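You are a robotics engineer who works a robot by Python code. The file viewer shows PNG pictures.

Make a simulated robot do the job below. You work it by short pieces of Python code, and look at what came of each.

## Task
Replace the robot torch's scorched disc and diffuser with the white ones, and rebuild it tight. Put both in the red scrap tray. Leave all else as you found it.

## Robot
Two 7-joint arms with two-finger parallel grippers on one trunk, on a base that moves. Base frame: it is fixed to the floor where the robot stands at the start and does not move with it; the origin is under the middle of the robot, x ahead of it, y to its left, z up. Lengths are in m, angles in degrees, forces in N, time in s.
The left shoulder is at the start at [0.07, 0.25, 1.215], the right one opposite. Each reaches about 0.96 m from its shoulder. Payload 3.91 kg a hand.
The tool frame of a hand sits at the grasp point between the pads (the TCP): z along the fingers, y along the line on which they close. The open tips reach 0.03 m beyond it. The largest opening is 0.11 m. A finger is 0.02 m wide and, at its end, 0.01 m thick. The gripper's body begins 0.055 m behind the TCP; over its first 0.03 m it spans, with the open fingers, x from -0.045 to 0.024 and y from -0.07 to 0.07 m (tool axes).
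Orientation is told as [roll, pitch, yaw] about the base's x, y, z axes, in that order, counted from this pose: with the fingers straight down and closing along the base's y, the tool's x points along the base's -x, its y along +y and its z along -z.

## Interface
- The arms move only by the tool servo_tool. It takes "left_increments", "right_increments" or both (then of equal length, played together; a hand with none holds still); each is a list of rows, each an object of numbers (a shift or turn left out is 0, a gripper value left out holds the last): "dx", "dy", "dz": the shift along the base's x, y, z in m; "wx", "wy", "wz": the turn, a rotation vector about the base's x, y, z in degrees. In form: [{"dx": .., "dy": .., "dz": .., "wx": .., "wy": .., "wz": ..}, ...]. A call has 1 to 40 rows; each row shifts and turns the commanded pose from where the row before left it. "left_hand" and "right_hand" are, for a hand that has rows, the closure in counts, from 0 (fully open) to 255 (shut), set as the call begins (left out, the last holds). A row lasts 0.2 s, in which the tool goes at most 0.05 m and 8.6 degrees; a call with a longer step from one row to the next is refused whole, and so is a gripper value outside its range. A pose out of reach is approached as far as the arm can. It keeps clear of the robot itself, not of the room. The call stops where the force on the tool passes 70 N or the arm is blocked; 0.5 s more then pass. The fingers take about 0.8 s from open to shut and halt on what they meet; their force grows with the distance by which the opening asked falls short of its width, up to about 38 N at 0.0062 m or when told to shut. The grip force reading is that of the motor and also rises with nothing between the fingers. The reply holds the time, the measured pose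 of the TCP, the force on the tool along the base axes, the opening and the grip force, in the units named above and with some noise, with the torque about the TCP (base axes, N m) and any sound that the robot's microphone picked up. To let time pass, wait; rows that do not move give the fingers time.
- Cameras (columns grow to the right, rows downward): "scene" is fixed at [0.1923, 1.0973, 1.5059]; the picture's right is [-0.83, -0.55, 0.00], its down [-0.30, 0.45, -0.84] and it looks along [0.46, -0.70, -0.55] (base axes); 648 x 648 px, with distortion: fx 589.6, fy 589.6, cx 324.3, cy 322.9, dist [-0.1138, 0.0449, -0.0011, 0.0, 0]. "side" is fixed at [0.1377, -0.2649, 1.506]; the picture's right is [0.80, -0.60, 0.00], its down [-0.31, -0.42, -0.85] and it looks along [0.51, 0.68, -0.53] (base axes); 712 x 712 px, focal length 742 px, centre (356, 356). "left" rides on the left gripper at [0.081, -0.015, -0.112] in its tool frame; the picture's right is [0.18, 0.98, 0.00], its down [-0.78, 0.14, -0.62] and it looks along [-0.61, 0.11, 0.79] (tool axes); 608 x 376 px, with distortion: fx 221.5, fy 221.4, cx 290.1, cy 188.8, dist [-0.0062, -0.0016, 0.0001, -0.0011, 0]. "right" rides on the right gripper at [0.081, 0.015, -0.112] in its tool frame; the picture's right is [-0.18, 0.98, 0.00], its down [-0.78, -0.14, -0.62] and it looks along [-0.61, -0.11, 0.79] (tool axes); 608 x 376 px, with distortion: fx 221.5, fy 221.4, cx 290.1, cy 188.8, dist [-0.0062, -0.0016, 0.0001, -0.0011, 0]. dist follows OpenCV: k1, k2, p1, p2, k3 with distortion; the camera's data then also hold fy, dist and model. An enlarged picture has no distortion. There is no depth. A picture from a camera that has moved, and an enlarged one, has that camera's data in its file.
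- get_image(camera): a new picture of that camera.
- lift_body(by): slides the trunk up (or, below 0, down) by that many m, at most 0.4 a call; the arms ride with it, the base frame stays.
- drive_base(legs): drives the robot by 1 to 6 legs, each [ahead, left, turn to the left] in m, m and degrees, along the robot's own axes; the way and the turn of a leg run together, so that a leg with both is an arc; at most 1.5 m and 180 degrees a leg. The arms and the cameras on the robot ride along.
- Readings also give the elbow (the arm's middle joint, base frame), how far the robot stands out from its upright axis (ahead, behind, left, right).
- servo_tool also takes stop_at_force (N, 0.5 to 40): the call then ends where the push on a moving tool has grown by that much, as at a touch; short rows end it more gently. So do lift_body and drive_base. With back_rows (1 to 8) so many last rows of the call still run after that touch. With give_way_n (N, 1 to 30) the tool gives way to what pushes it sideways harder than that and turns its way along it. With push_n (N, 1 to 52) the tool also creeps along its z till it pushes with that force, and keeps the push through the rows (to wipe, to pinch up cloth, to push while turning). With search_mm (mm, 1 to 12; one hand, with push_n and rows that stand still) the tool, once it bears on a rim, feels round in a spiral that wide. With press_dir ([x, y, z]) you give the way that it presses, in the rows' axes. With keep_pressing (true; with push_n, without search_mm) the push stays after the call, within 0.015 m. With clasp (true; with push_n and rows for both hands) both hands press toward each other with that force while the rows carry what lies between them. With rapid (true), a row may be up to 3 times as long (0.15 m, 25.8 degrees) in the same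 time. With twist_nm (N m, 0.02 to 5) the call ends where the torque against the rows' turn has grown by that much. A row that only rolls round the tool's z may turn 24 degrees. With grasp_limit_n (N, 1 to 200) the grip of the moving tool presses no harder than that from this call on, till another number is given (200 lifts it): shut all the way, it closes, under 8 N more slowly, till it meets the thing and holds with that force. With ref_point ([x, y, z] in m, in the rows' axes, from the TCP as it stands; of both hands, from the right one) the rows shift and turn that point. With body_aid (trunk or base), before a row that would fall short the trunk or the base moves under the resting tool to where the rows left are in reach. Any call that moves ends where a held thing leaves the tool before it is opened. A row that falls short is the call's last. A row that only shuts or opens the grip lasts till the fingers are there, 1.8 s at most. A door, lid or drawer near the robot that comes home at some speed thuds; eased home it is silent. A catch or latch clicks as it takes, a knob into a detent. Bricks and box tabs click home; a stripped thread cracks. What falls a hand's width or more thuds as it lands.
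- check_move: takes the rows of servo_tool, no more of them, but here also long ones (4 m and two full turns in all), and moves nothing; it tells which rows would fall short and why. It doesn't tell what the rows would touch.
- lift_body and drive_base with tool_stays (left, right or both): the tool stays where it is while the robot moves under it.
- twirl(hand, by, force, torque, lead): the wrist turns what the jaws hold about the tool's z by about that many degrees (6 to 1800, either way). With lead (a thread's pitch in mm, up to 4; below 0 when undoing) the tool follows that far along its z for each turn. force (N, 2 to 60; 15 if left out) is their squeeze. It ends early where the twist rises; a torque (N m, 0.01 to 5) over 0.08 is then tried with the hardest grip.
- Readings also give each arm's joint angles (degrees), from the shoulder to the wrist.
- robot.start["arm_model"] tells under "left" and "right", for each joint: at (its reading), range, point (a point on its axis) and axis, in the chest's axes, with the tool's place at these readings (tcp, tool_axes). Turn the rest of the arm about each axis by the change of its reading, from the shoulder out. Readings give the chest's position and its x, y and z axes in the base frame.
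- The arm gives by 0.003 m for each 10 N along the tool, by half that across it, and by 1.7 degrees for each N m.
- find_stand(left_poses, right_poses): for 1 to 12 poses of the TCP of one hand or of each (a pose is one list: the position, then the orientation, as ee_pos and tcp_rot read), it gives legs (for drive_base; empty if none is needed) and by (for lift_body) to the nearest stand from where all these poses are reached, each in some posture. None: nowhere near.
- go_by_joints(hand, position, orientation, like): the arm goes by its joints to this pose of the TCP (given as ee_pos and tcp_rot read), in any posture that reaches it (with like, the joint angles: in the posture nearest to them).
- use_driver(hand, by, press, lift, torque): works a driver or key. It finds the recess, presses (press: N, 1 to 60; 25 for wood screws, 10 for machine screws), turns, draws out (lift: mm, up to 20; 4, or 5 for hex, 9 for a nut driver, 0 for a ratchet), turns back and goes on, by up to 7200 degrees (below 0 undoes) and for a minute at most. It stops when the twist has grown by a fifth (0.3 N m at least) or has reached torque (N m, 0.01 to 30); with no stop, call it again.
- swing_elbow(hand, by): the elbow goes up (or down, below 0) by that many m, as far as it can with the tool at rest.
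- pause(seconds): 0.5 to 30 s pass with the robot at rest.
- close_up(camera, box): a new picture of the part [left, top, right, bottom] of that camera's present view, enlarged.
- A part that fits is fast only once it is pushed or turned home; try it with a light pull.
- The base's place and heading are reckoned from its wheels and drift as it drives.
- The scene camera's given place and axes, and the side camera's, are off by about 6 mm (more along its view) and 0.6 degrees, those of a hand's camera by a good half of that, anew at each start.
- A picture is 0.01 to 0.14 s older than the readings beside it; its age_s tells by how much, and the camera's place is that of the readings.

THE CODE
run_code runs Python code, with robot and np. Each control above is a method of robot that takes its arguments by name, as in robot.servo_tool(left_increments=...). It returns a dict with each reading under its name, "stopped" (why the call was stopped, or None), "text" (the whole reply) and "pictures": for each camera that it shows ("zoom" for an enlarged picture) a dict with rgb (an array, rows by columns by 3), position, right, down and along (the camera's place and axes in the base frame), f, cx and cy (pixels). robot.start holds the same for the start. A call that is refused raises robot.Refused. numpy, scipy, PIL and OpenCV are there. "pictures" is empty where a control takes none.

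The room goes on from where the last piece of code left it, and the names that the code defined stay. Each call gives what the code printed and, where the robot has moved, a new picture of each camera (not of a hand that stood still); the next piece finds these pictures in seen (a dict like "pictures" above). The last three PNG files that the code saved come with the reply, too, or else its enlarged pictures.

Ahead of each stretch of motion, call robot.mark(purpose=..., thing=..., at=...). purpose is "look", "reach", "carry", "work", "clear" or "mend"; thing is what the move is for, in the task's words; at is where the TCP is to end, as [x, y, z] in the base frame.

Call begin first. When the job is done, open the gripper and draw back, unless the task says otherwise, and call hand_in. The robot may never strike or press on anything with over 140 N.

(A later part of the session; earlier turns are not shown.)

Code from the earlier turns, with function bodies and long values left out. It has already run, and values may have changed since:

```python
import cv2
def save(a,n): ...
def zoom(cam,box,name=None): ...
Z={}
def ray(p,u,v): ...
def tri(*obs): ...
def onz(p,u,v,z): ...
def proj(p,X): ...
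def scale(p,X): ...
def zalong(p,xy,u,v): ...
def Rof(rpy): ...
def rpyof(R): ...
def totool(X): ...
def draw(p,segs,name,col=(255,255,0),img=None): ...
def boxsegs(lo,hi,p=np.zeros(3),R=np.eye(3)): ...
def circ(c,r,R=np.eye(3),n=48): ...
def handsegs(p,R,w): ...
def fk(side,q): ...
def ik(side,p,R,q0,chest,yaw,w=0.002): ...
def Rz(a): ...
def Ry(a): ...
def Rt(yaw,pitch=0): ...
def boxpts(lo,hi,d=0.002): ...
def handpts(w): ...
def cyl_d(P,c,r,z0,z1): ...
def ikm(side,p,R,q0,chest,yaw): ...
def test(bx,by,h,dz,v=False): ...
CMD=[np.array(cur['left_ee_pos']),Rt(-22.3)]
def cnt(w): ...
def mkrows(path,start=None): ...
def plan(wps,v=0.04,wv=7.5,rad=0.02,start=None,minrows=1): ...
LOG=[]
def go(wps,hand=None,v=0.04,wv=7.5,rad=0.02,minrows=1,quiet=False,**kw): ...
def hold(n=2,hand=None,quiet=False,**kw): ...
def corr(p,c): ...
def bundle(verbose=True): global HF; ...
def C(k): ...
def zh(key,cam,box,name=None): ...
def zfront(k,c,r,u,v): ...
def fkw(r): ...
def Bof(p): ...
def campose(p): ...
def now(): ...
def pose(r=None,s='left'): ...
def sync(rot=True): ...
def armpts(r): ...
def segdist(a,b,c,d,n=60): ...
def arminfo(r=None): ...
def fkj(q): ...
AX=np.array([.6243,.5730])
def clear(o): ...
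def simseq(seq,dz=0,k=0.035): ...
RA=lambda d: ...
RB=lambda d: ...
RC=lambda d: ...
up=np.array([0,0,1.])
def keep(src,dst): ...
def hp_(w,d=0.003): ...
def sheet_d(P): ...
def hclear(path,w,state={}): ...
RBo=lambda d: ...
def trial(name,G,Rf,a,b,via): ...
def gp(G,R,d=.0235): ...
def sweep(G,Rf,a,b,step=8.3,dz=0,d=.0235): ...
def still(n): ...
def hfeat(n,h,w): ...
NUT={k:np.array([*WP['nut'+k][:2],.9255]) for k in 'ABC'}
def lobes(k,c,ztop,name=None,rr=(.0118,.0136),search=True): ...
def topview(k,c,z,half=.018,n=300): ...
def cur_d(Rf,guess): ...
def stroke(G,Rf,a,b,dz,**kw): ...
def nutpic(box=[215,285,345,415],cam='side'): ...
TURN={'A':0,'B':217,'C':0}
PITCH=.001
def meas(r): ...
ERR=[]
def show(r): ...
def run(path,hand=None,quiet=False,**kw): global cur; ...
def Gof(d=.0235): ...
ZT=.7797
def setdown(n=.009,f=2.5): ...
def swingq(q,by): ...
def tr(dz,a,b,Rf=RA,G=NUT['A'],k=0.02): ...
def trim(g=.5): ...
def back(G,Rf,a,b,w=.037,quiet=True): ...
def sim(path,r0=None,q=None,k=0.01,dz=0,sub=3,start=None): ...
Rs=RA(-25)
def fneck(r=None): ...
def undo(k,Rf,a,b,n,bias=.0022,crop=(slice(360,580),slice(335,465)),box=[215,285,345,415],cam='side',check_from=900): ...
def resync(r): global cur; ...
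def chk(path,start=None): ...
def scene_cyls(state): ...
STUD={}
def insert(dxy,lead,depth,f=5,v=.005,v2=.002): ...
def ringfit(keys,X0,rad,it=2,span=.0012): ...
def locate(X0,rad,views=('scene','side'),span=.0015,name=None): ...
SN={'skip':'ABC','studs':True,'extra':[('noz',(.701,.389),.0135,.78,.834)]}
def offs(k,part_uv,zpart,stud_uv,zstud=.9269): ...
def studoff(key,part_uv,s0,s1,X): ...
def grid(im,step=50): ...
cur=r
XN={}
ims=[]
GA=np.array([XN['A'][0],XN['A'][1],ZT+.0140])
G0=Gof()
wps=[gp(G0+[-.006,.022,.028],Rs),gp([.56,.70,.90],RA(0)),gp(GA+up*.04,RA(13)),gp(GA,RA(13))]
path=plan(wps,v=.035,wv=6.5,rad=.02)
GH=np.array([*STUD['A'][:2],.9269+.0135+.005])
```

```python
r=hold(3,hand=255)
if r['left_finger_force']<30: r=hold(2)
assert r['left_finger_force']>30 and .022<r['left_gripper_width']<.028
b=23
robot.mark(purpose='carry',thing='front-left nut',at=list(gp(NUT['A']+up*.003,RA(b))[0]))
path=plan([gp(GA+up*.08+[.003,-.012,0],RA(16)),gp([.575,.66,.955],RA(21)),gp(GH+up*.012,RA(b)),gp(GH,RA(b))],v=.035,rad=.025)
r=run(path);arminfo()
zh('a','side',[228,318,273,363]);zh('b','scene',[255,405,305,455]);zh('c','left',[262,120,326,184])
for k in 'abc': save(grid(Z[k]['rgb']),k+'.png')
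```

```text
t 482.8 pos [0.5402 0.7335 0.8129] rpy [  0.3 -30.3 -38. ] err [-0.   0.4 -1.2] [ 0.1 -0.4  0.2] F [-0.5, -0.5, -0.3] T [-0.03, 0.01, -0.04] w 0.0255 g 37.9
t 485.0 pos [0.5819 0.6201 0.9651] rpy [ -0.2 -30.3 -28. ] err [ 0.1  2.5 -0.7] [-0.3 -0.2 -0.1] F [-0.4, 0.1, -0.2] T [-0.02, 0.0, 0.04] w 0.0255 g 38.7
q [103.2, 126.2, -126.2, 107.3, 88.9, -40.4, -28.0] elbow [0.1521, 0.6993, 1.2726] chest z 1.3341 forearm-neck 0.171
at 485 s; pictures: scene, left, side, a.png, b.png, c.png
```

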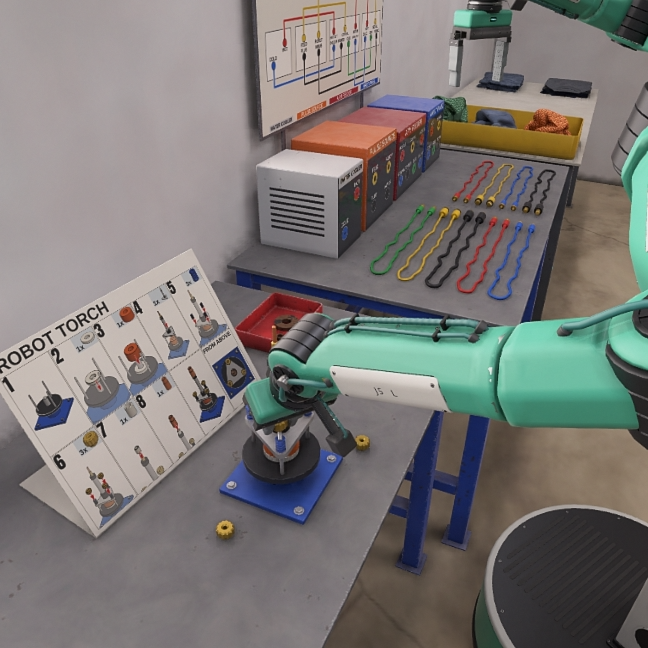

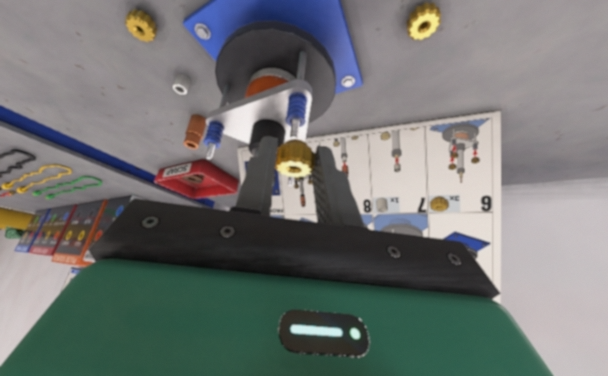

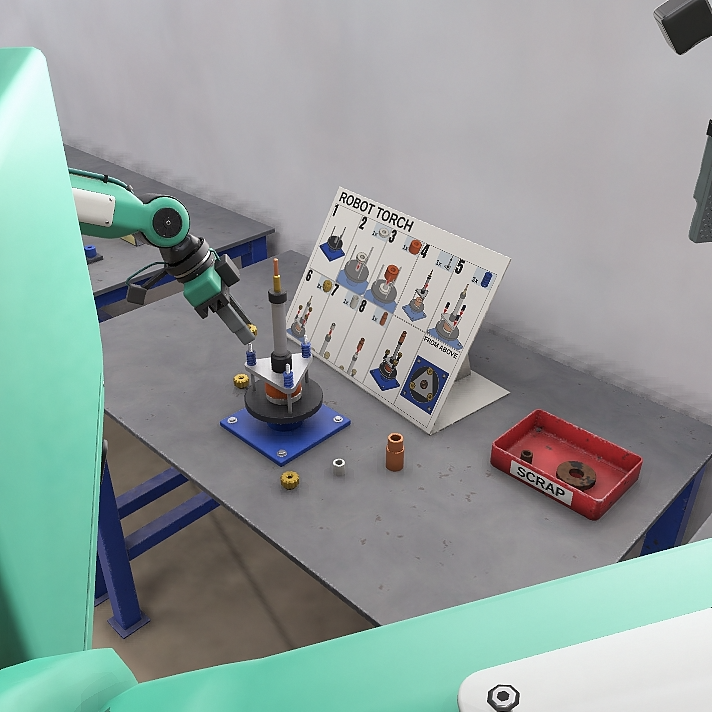

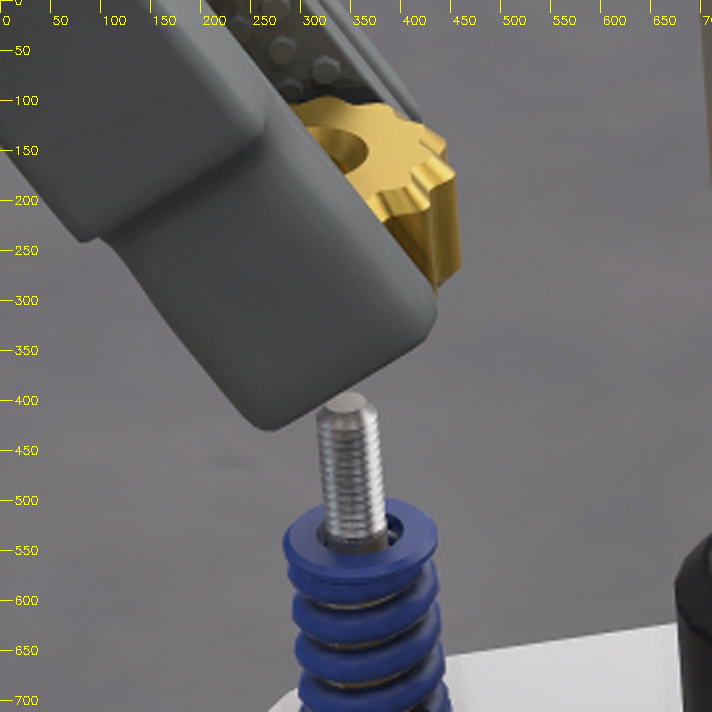

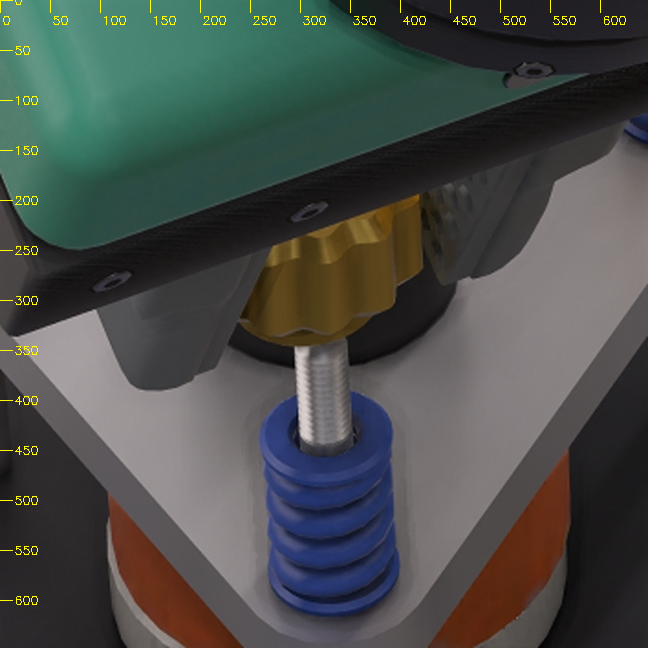

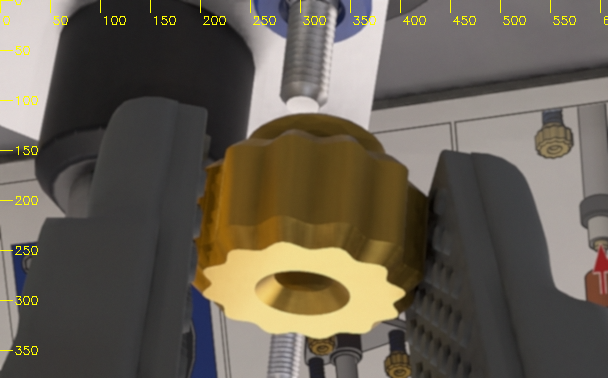

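```python
def nutover(k,dxy,zb,keys='abc',shift={}):
    S=STUD[k];c=np.r_[S[:2]+np.array(dxy)*.001,zb];out=[]
    for kk in keys:
        p=dict(C(kk))
        if kk in shift:
            q=proj(p,S)[0];p['cx']=p['cx']+shift[kk][0]-q[0];p['cy']=p['cy']+shift[kk][1]-q[1]
        out.append(draw(p,[circ(S,.0019),circ(S-up*.0128,.003),circ(c,.0078),circ(c+up*.019,.0054),circ(c+up*.0175,.0135),circ(c+up*.005,.0135)],None))
    return out
for k,pu,s0,s1 in [('a',(312,153),(346,403),(357,545)),('c',(302,293),(312,5),(305,100))]:
    print(k,studoff(k,pu,s0,s1,STUD['A']+up*.024))
o=nutover('A',(-.7,1.6),.9325,shift={'a':(346,403),'c':(304.5,104)})
for k,im in zip('abc',o): save(im,k+'.png')
```

```text
a (array([ 9.3308, -4.931 ]), np.float64(-14.59009222811985))
c (array([3.1147, 8.2215]), np.float64(11.190714529937056))
at 485 s; pictures: a.png, b.png, c.png
```

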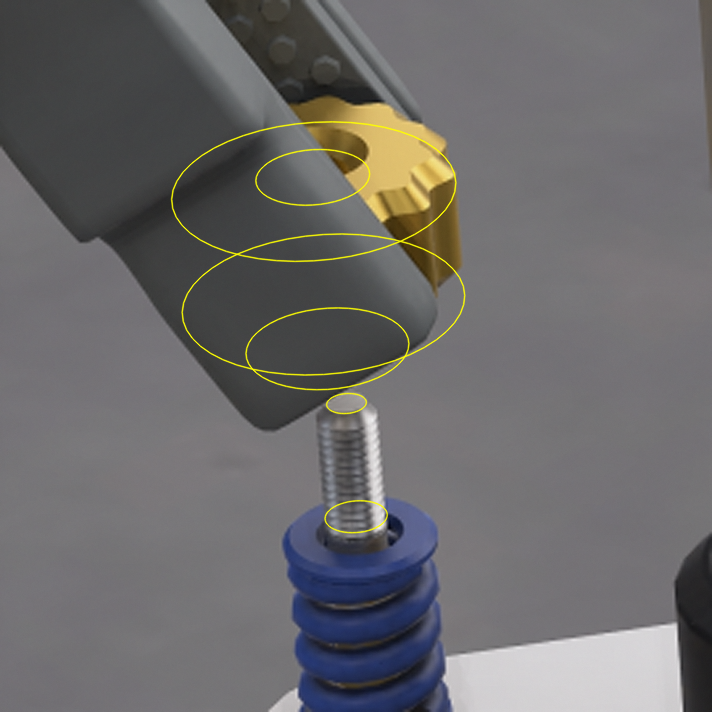

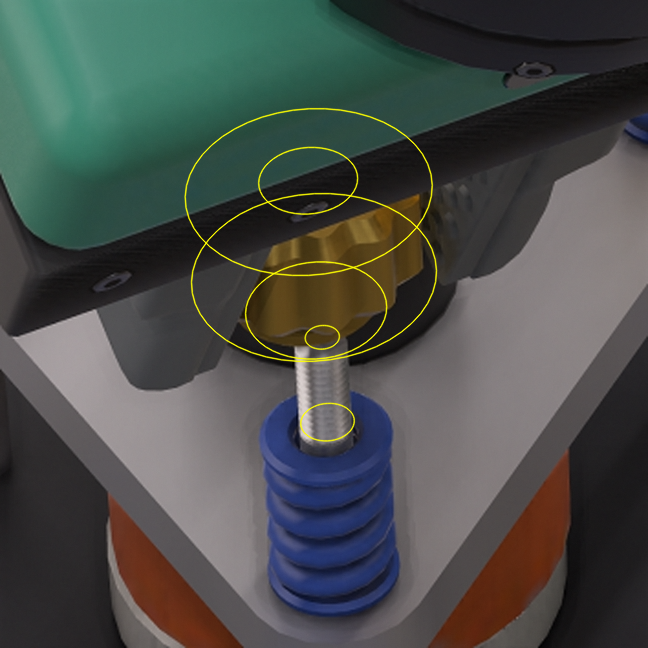

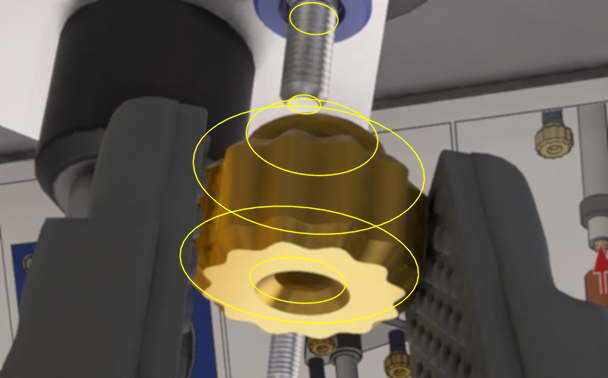

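```python
z0=CMD[0][2]
r=insert([.0004,-.0021],.005,.0200,f=5,v=.004)
print(z0-CMD[0][2],Gof())
zh('a','side',[228,325,273,370]);zh('c','left',[262,120,326,184])
for k in 'ac': save(grid(Z[k]['rgb']),k+'.png')
```

```text
t 487.1 pos [0.581  0.6168 0.9469] rpy [  0.2 -30.  -27.9] err [-1.2  1.3  0. ] [ 0.2 -0.1  0.2] F [1.0, 3.0, -1.5] T [0.07, -0.05, 0.0] w 0.0255 g 38.0
    ["stopped in row 8 (left hand): the force on the tool changed by as much as was asked; the commanded pose now lies on the row's line, as far along as the tool got"]
0.018850000000000033 [0.5926 0.61   0.9265]
at 487 s; pictures: scene, left, side, a.png, c.png
```

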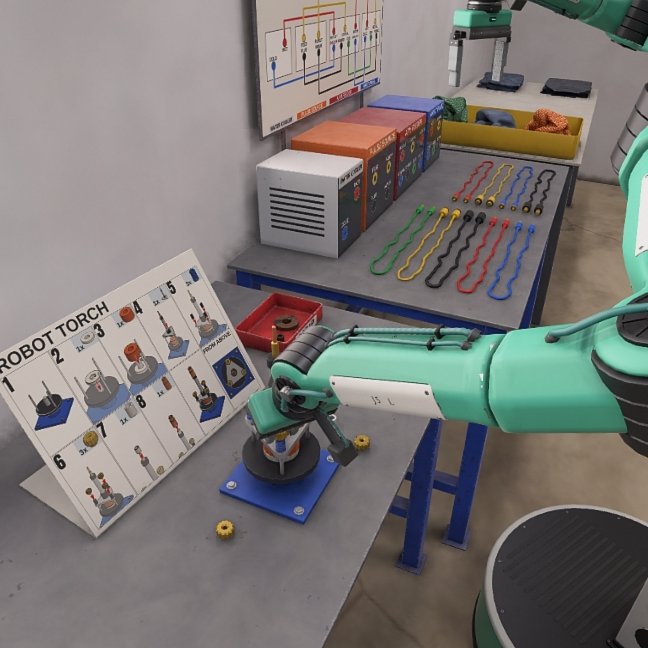

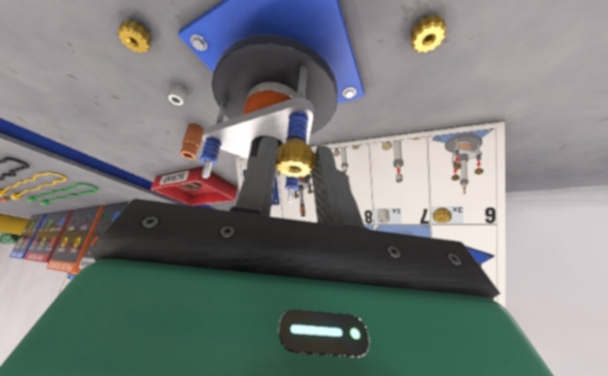

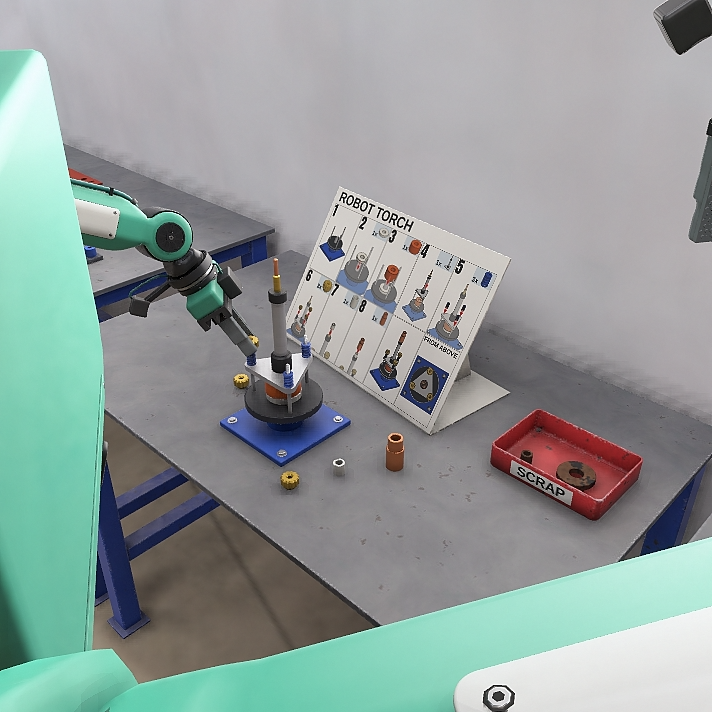

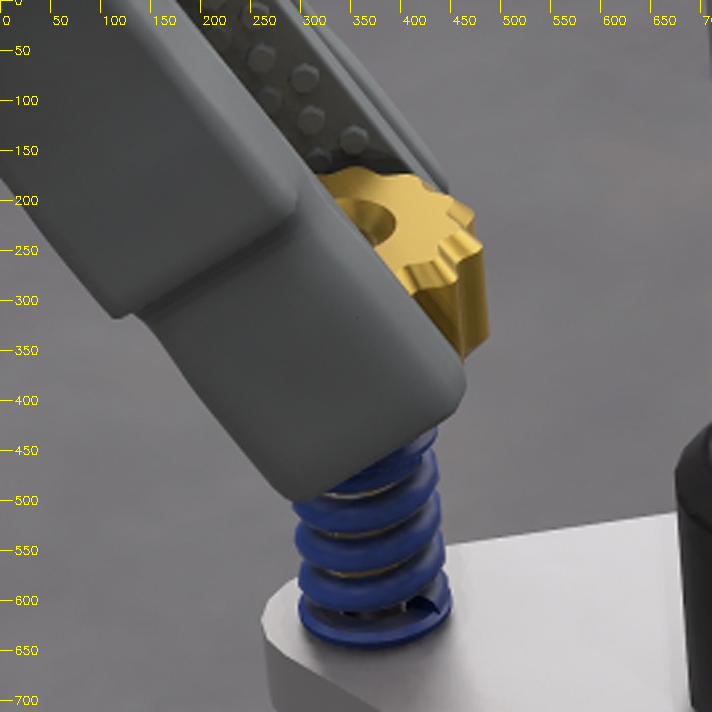

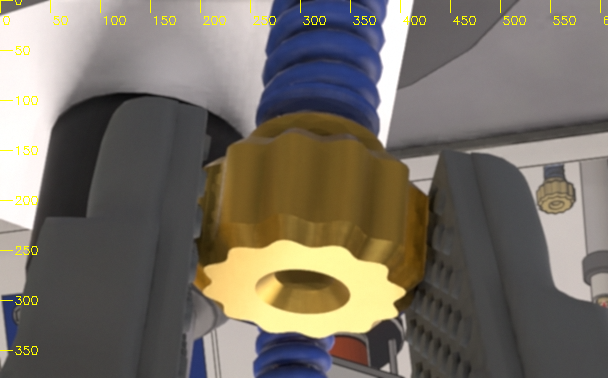

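```python
robot.mark(purpose='work',thing='front-left nut',at=list(gp(NUT['A'],RA(-67))[0]))
DONE={'A':0,'B':0,'C':0};REM0={'A':.0033}
def rep(k,r,e0=None):
    print('turned',DONE[k],'t',r['t'],'F',r['left_contact_force'],'T',r['left_ft_torque'],'w',r['left_gripper_width'],'err',None if e0 is None else np.round(e0*1000,1),np.round(ERR[-1][0]*1000,1),'q',np.round(r['left_joint angles']),round(fneck(),3))
def shot(key,box,cam='side'):
    zh(key,cam,box);return Z[key]['rgb']
def tighten(k,Rf,b,a,n,box,cam='side',tw=.5,crop=(slice(100,520),slice(200,520))):
    ims=[]
    for i in range(n):
        G=NUT[k]+up*max(0,REM0[k]-PITCH*DONE[k]/360)
        back(G,Rf,a,b);e0=ERR[-1][0];fn=fneck()
        if cur['stopped'] or fn<.082: print('halt',fn);break
        r=run([gp(G,Rf(b))]*2+sweep(G,Rf,b,a,dz=-(PITCH*(b-a)/360+.0004),step=8.4),hand=255,twist_nm=tw,quiet=True)
        DONE[k]+=b-a;rep(k,r,e0)
        ims.append(shot('n%s%d'%(k,DONE[k]),box,cam)[crop])
        if r['stopped'] or 'heard' in r['text'] or r['left_ft_torque'][2]>.22: break
    return ims
G=Gof()+[0,.0005,-.0004]
r=run([gp(G,RA(23))]+sweep(G,RA,23,-67,dz=-.0007,step=8.4),twist_nm=.3,quiet=True);DONE['A']+=90;rep('A',r)
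boxA=[228,325,273,370]
ims=[shot('nA90',boxA)[100:520,200:520]]
if not r['stopped']: ims+=tighten('A',RA,23,-67,2,boxA)
save(grid(np.hstack(ims)),'a.png')
```

```text
turned 90 t 490.0 F [0.6, 5.3, 4.7] T [0.05, 0.01, 0.01] w 0.0255 err None [1.  1.1 0.6] q [ 110.  102. -139.   80.  118.  -76. -126.] 0.142
turned 180 t 497.2 F [5.2, 2.0, 2.3] T [0.07, 0.06, 0.01] w 0.0256 err [0.2 1.4 0.1] [1.9 1.3 0.2] q [  90.   99. -126.   80.  125.  -71. -129.] 0.142
turned 270 t 504.3 F [3.9, -1.6, 0.8] T [0.06, -0.03, 0.07] w 0.0253 err [ 0.4  0.  -0.6] [ 0.9 -0.4 -0.2] q [  89.   99. -125.   80.  125.  -71. -130.] 0.141
at 504 s; pictures: scene, left, side, a.png
```

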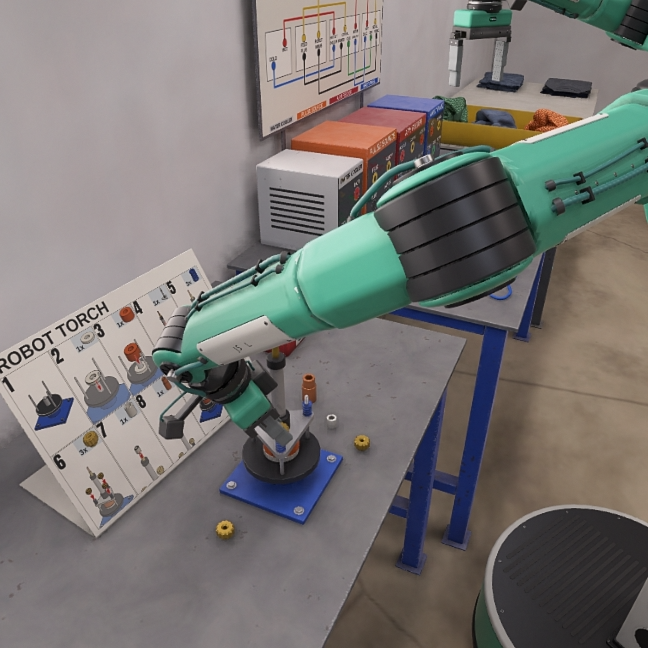

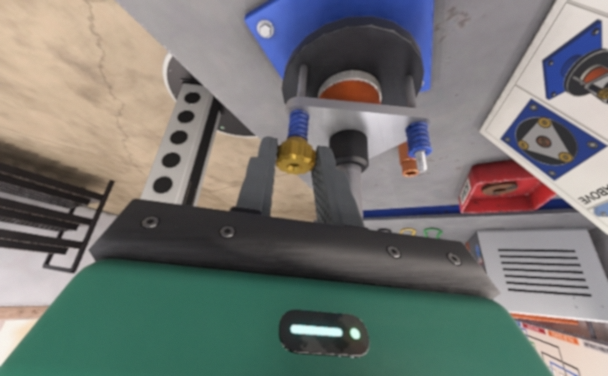

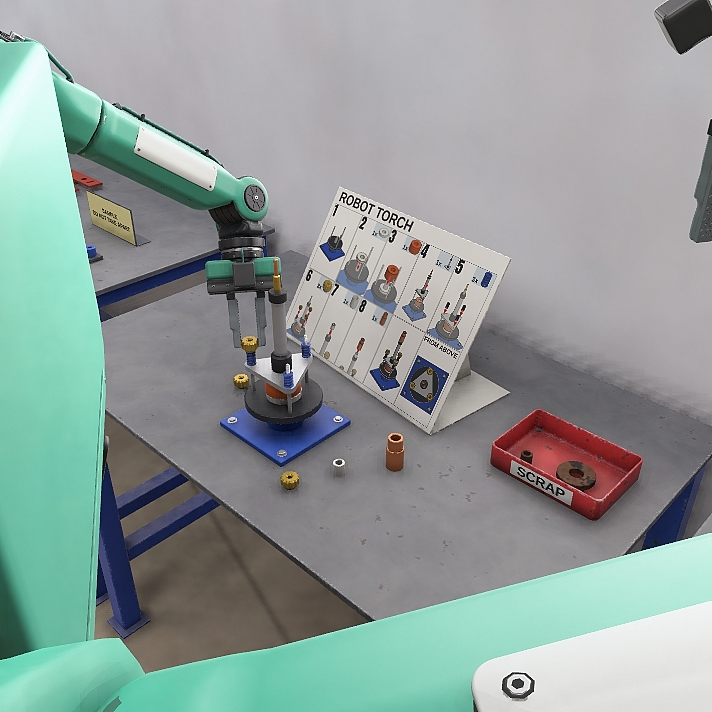

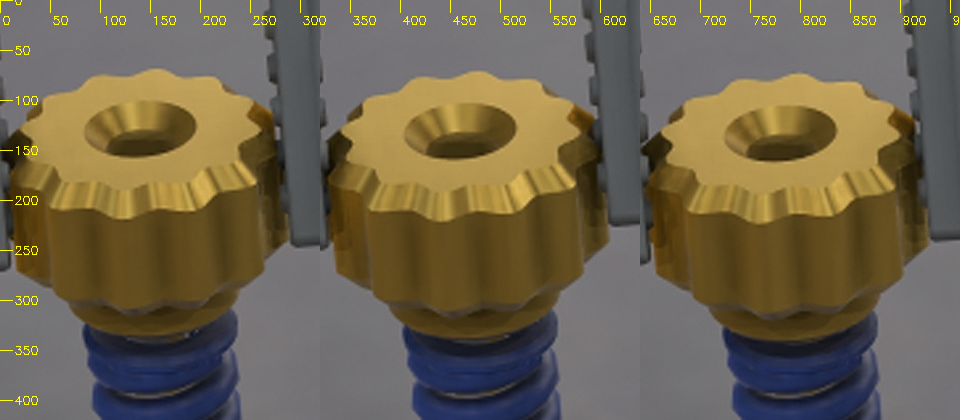

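```python
ims=tighten('A',RA,23,-67,9,boxA)
save(grid(np.hstack(ims[-4:])),'a.png')
```

```text
turned 360 t 511.2 F [2.0, -1.2, 2.4] T [0.05, 0.1, 0.0] w 0.0253 err [-0.3 -0.6 -0.7] [ 1.1  0.6 -0.6] q [  88.   98. -125.   80.  126.  -71. -130.] 0.141
turned 450 t 518.1 F [2.2, 1.1, 0.4] T [0.0, -0.02, 0.06] w 0.0252 err [-0.1 -0.7 -1. ] [ 1.3  0.8 -0.4] q [  87.   99. -123.   80.  126.  -71. -130.] 0.143
turned 540 t 524.6 F [4.6, 0.6, 0.8] T [0.04, -0.02, 0.08] w 0.0242 err [ 0.6  0.5 -1.5] [ 0.7 -0.3 -0.3] q [  88.   99. -124.   80.  126.  -71. -130.] 0.142
turned 630 t 531.9 F [3.5, 4.2, 1.5] T [0.09, 0.1, 0.03] w 0.0241 err [-0.3  0.3 -1. ] [ 1.8  1.4 -0.1] q [  87.   99. -123.   80.  126.  -71. -130.] 0.142
turned 720 t 539.5 F [4.7, 1.0, -0.4] T [0.11, 0.03, 0.07] w 0.0241 err [ 0.2 -0.5 -1.8] [ 1.1  0.1 -0.6] q [  85.   99. -121.   81.  126.  -71. -130.] 0.141
turned 810 t 546.5 F [6.1, 1.1, -0.9] T [0.12, -0.01, 0.07] w 0.0244 err [ 0.6  1.1 -2.5] [ 1.2 -0.6 -0.9] q [  86.   99. -122.   81.  126.  -70. -130.] 0.14
turned 900 t 554.1 F [6.3, 4.2, 1.1] T [0.05, 0.02, 0.04] w 0.0242 err [ 0.7 -0.8 -1.1] [ 2.2  1.5 -1.2] q [  86.   99. -122.   81.  126.  -70. -130.] 0.142
turned 990 t 561.4 F [5.5, 3.1, -0.1] T [0.06, 0.05, 0.08] w 0.024 err [ 0.5  0.1 -1.4] [ 1.1  0.5 -0.4] q [  84.   99. -121.   81.  126.  -71. -130.] 0.142
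turned 1080 t 568.8 F [6.1, 1.9, 2.2] T [0.11, 0.11, 0.04] w 0.024 err [-1.  -0.5  0.3] [1.1 1.5 0.6] q [  86.   99. -122.   80.  126.  -71. -130.] 0.141
at 569 s; pictures: scene, side, a.png
```

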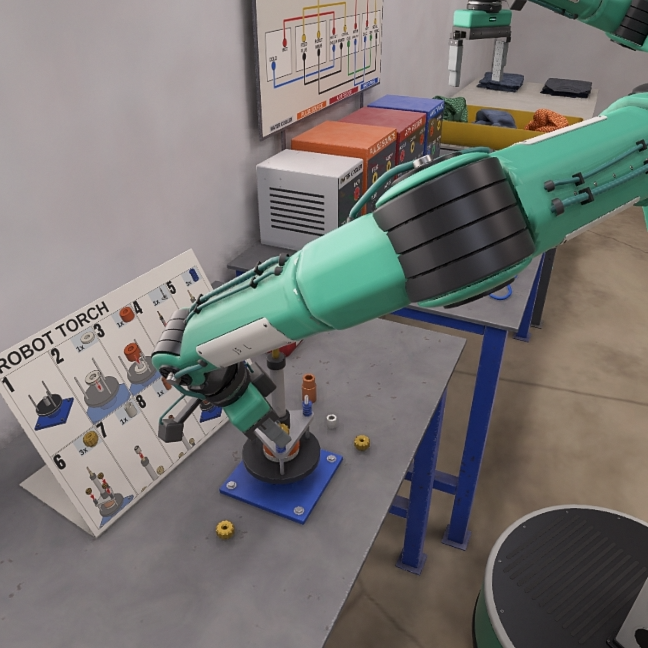

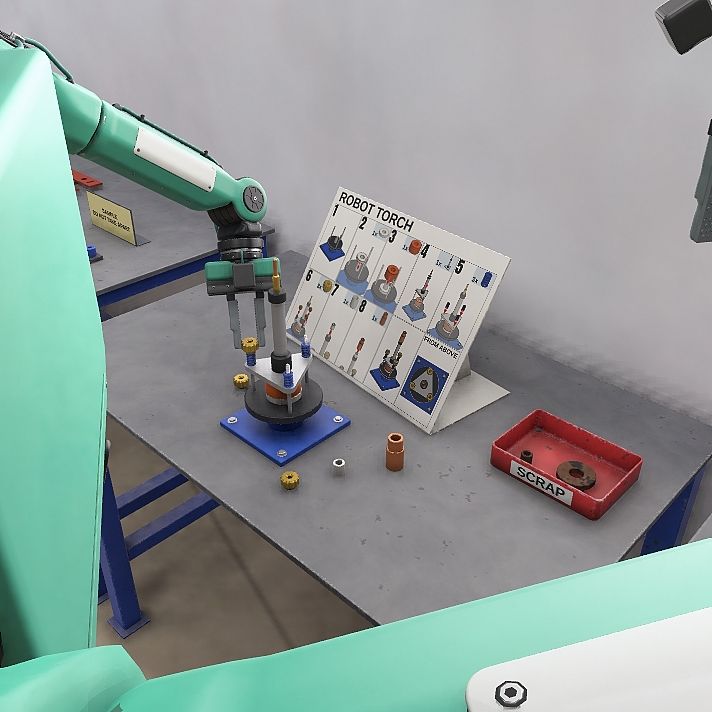

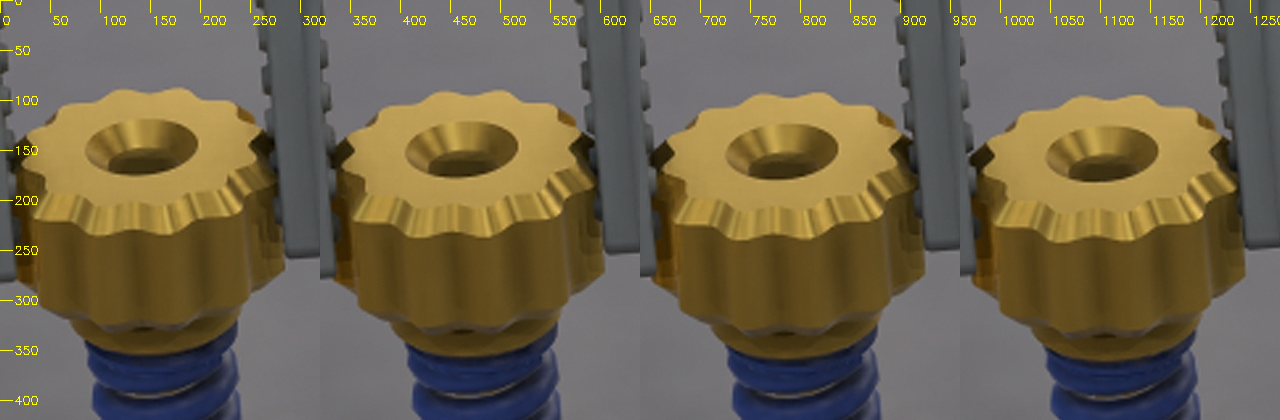

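```python
def final(k,Rf,b,a,box,cam='side',tw=.5,step=5,crop=(slice(100,520),slice(200,520))):
    G=NUT[k].copy()
    back(G,Rf,a,b);e0=ERR[-1][0]
    if cur['stopped'] or fneck()<.082: print('halt',fneck());return
    r=run([gp(G,Rf(b))]*3+sweep(G,Rf,b,a,dz=-.0004,step=step),hand=255,twist_nm=tw)
    d=rpyof(CMD[1])[2]-rpyof(Rf(b))[2];DONE[k]+=int(round(-((d+180)%360-180)));rep(k,r,e0)
    return shot('n%s%d'%(k,DONE[k]),box,cam)[crop]
im=final('A',RA,23,-67,boxA,tw=.5)
save(grid(np.hstack([ims[-1],im])),'a.png')
```

```text
t 577.7 pos [0.5995 0.6237 0.9445] rpy [   0.3  -30.  -117.9] err [ 1.7  1.3 -0.9] [-0.1 -0.2  0.2] F [7.6, 3.0, -0.1] T [0.07, 0.02, 0.06] w 0.0243 g 38.0
turned 1170 t 577.7 F [7.6, 3.0, -0.1] T [0.07, 0.02, 0.06] w 0.0243 err [ 0.3  1.2 -1.3] [ 1.7  1.3 -0.9] q [  86.   99. -122.   81.  126.  -70. -130.] 0.142
at 578 s; pictures: scene, side, a.png
```

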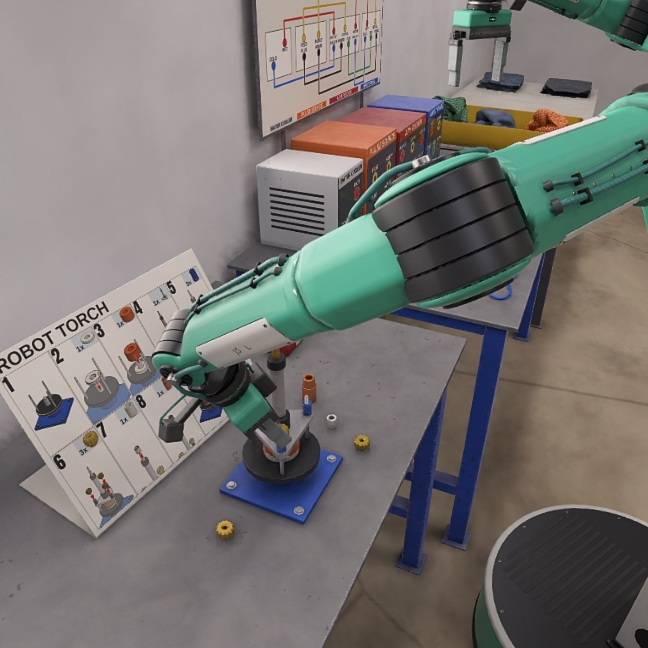

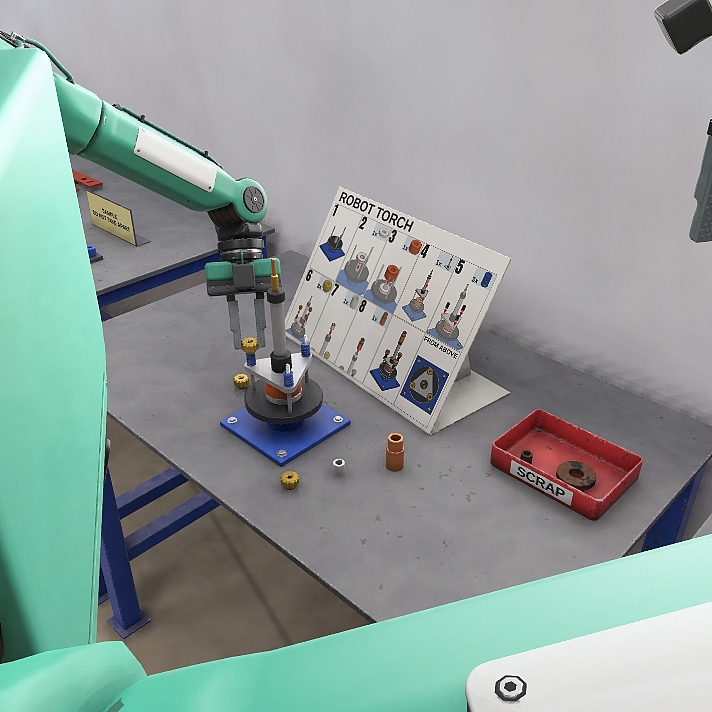

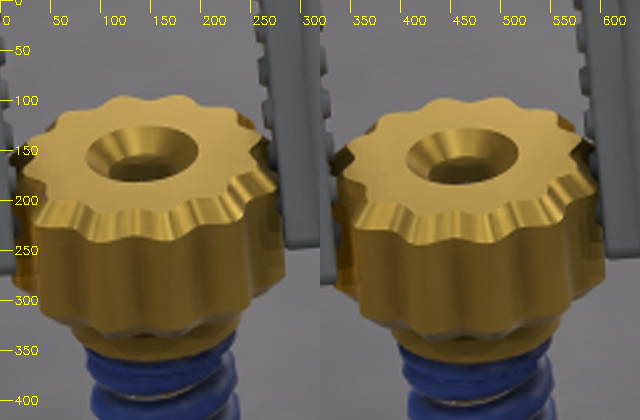

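```python
zh('a','side',[225,325,345,445]);zh('b','scene',[225,380,335,490]);zh('c','side',[220,245,340,365])
save(np.hstack([Z['s_low']['rgb'],Z['a']['rgb']]),'a.png');save(np.hstack([Z['c_low']['rgb'],Z['b']['rgb']]),'b.png');save(np.hstack([Z['s_top']['rgb'],draw(C('c'),[circ(np.r_[AX,1.072],.003),circ(np.r_[AX,1.0228],.0137)],None)]),'c.png')
```

```text
at 578 s; pictures: a.png, b.png, c.png
```

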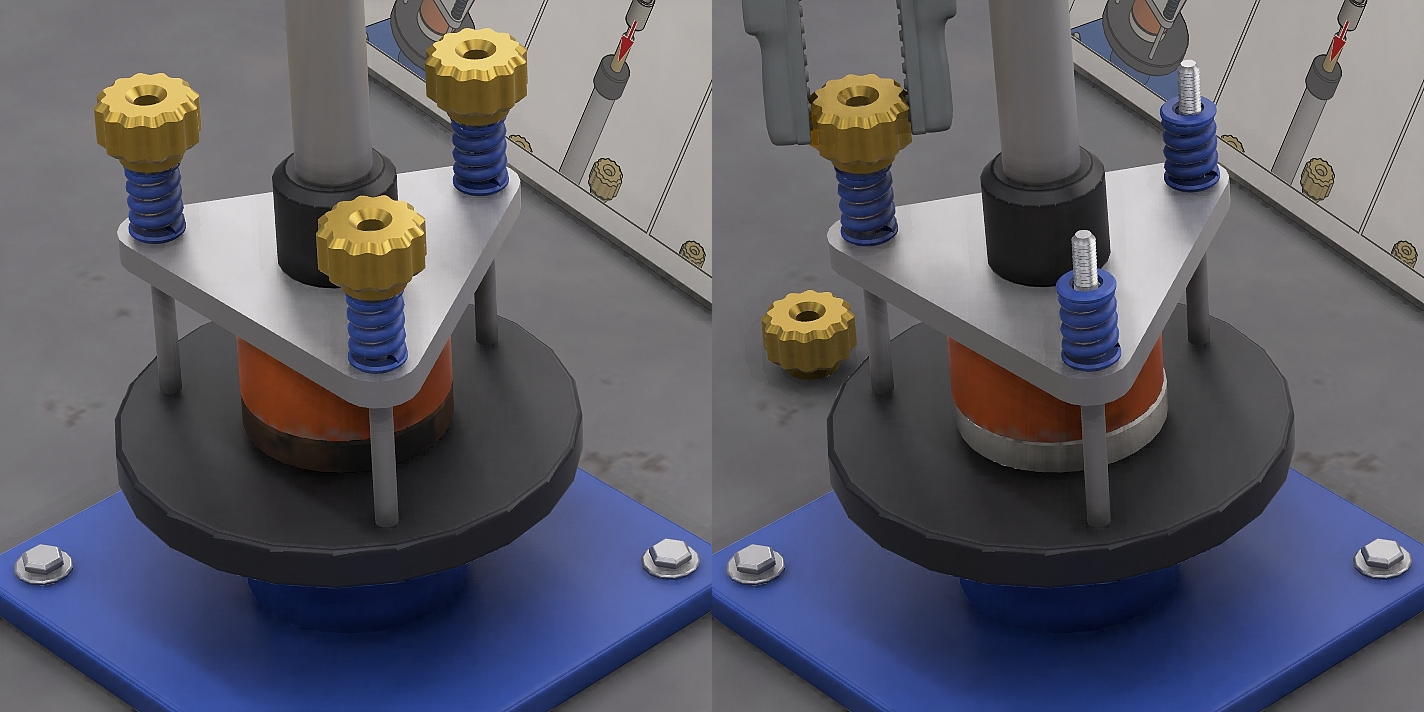

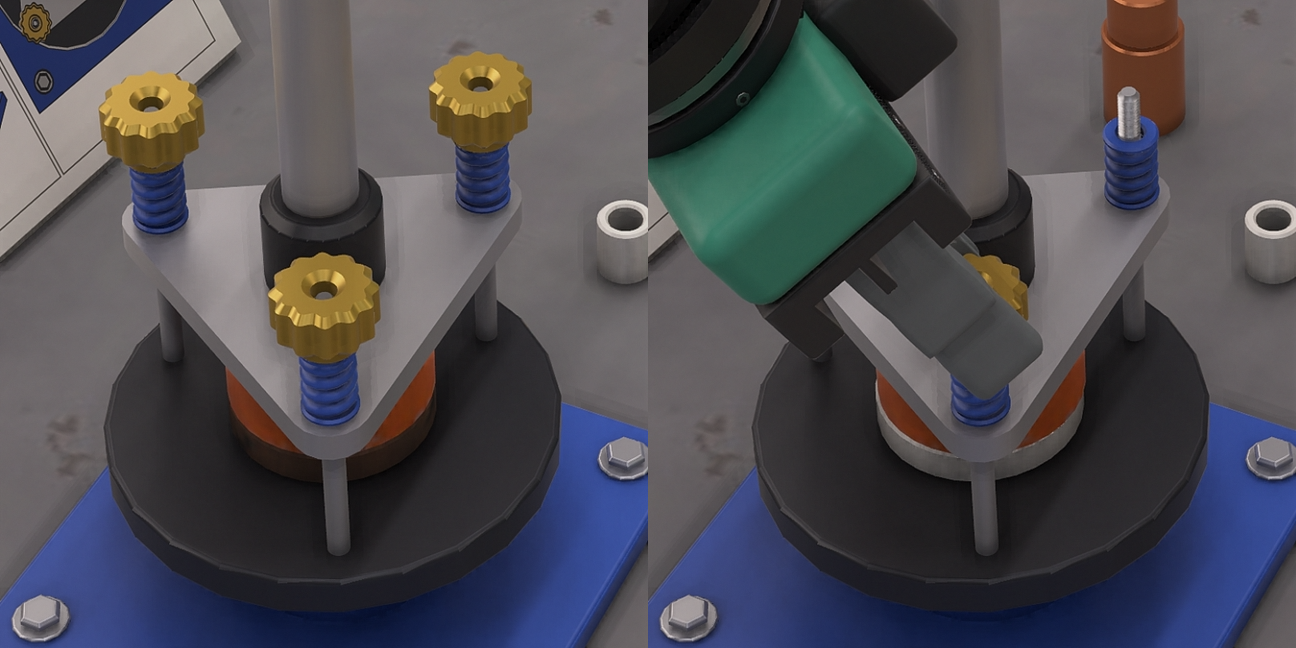

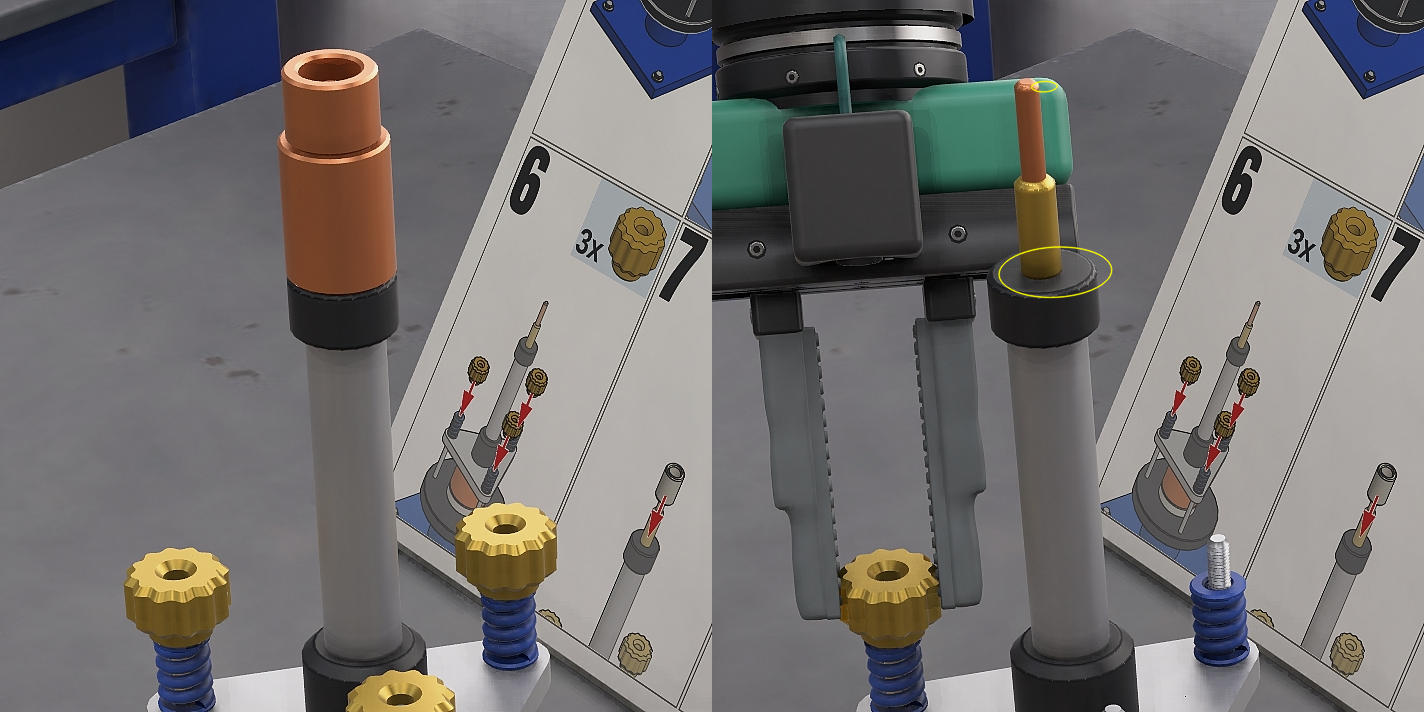

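```python
A0=Z['s_low']['rgb'];A1=Z['a']['rgb']
def reg(A0,A1,c,h):
    t=A0[c[1]-h[1]:c[1]+h[1],c[0]-h[0]:c[0]+h[0]];s=A1[c[1]-h[1]-10:c[1]+h[1]+10,c[0]-h[0]-10:c[0]+h[0]+10]
    f=lambda x:cv2.resize(cv2.cvtColor(np.ascontiguousarray(x),cv2.COLOR_RGB2GRAY),None,fx=8,fy=8,interpolation=cv2.INTER_CUBIC)
    m=cv2.matchTemplate(f(s),f(t),cv2.TM_CCOEFF_NORMED);_,v,_,l=cv2.minMaxLoc(m);return np.array(l)/8-10,round(v,2)
print('nutA',reg(A0,A1,(147,100),(27,15)),'bolt',reg(A0,A1,(43,562),(30,20)),'bolt2',reg(A0,A1,(670,555),(28,20)),'cornerA',reg(A0,A1,(125,245),(14,25)),'cornerB',reg(A0,A1,(380,392),(40,16)))
print(np.linalg.norm(proj(C('a'),NUT['A']+up*.001)-proj(C('a'),NUT['A'])))
save(np.hstack([cv2.resize(x[60:280,70:230],None,fx=4,fy=4,interpolation=cv2.INTER_CUBIC) for x in (A0,A1)]),'a.png')
for i,(p,R,r) in enumerate(LOG):
    if 8<i<24 or 44<i<48: 
        G=p+R@[0,0,.0235];print(i,r['t'],np.round(G,4),np.round(rpyof(R)),r['left_gripper_width'],r['left_contact_force'],r['left_ft_torque'],r['stopped'])
print(TURN)
```

```text
nutA (array([0., 1.]), 0.92) bolt (array([0., 0.]), 0.99) bolt2 (array([0., 0.]), 1.0) cornerA (array([-0.25,  4.  ]), 0.87) cornerB (array([-0.75 , -2.625]), 0.96)
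3.3449619239689543
9 21.5 [0.6243 0.573  1.0325] [  0.   0. -22.] 0.0166 [2.0, 3.5, -0.3] [0.03, 0.01, -0.02] None
10 22.8 [0.6243 0.573  1.0445] [  0.   0. -22.] 0.0166 [1.6, 2.4, -0.2] [0.06, -0.09, 0.04] None
11 26.7 [0.86   0.272  0.7975] [  0.   0. -22.] 0.0166 [0.3, -0.3, -0.3] [-0.01, -0.01, 0.03] None
12 28.2 [0.86   0.272  0.7875] [  0.   0. -22.] 0.0166 [0.1, 0.1, -0.7] [0.03, 0.01, -0.01] stopped in row 5 (left hand): the force on the tool changed by as much as was asked; the commanded pose now lies on the row's line, as far along as the tool got
13 34.1 [0.6066 0.5262 0.9535] [   0.   30. -171.] 0.0261 [-0.5, 0.1, 1.2] [0.0, 0.01, -0.01] None
14 35.4 [0.606  0.5265 0.9255] [   0.   30. -171.] 0.0376 [-0.4, -0.3, 0.2] [-0.02, 0.01, 0.0] None
15 36.4 [0.606  0.5265 0.9255] [   0.   30. -171.] 0.0258 [-1.0, -1.3, 1.1] [-0.08, 0.03, -0.02] None
16 37.8 [0.606  0.5265 0.9256] [  -0.   30. -141.] 0.0241 [0.0, -3.9, 1.9] [-0.01, -0.03, -0.42] None
17 40.5 [0.606  0.5265 0.9258] [  0.  30. -51.] 0.0241 [3.5, -0.2, 1.7] [-0.13, -0.17, -0.05] None
18 44.5 [0.606  0.5265 0.9258] [   0.   30. -171.] 0.0372 [0.0, -0.2, -0.3] [0.01, 0.0, -0.02] None
19 48.7 [0.606  0.5265 0.9263] [  0.  30. -51.] 0.0255 [1.2, -1.2, 0.1] [0.04, -0.05, -0.06] None
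20 53.4 [0.606  0.5265 0.9261] [   0.   30. -171.] 0.0366 [-0.5, -0.6, 1.2] [0.04, 0.04, -0.02] None
21 57.6 [0.606  0.5265 0.9284] [  0.  30. -51.] 0.0258 [-1.5, -2.0, -6.8] [-0.16, 0.07, 0.01] None
22 62.1 [0.606  0.5265 0.9264] [   0.   30. -171.] 0.0369 [-0.9, 0.1, 0.2] [0.02, -0.01, -0.04] None
23 66.3 [0.606  0.5265 0.9288] [  0.  30. -51.] 0.0244 [-3.4, -3.2, -8.6] [-0.12, 0.07, 0.0] None
45 139.4 [0.5922 0.6121 0.9255] [   0.  -30. -118.] 0.0351 [0.1, -0.7, 0.6] [0.01, 0.0, 0.02] None
46 143.3 [0.5922 0.6121 0.9257] [ -0. -30. -38.] 0.0241 [3.2, -2.8, 3.2] [-0.03, -0.07, -0.03] None
47 146.9 [0.5922 0.6121 0.9257] [   0.  -30. -118.] 0.0374 [-0.4, -0.5, -0.3] [0.01, -0.03, 0.01] None
{'A': 1100, 'B': 1177, 'C': 1105}
at 578 s; pictures: a.png
```

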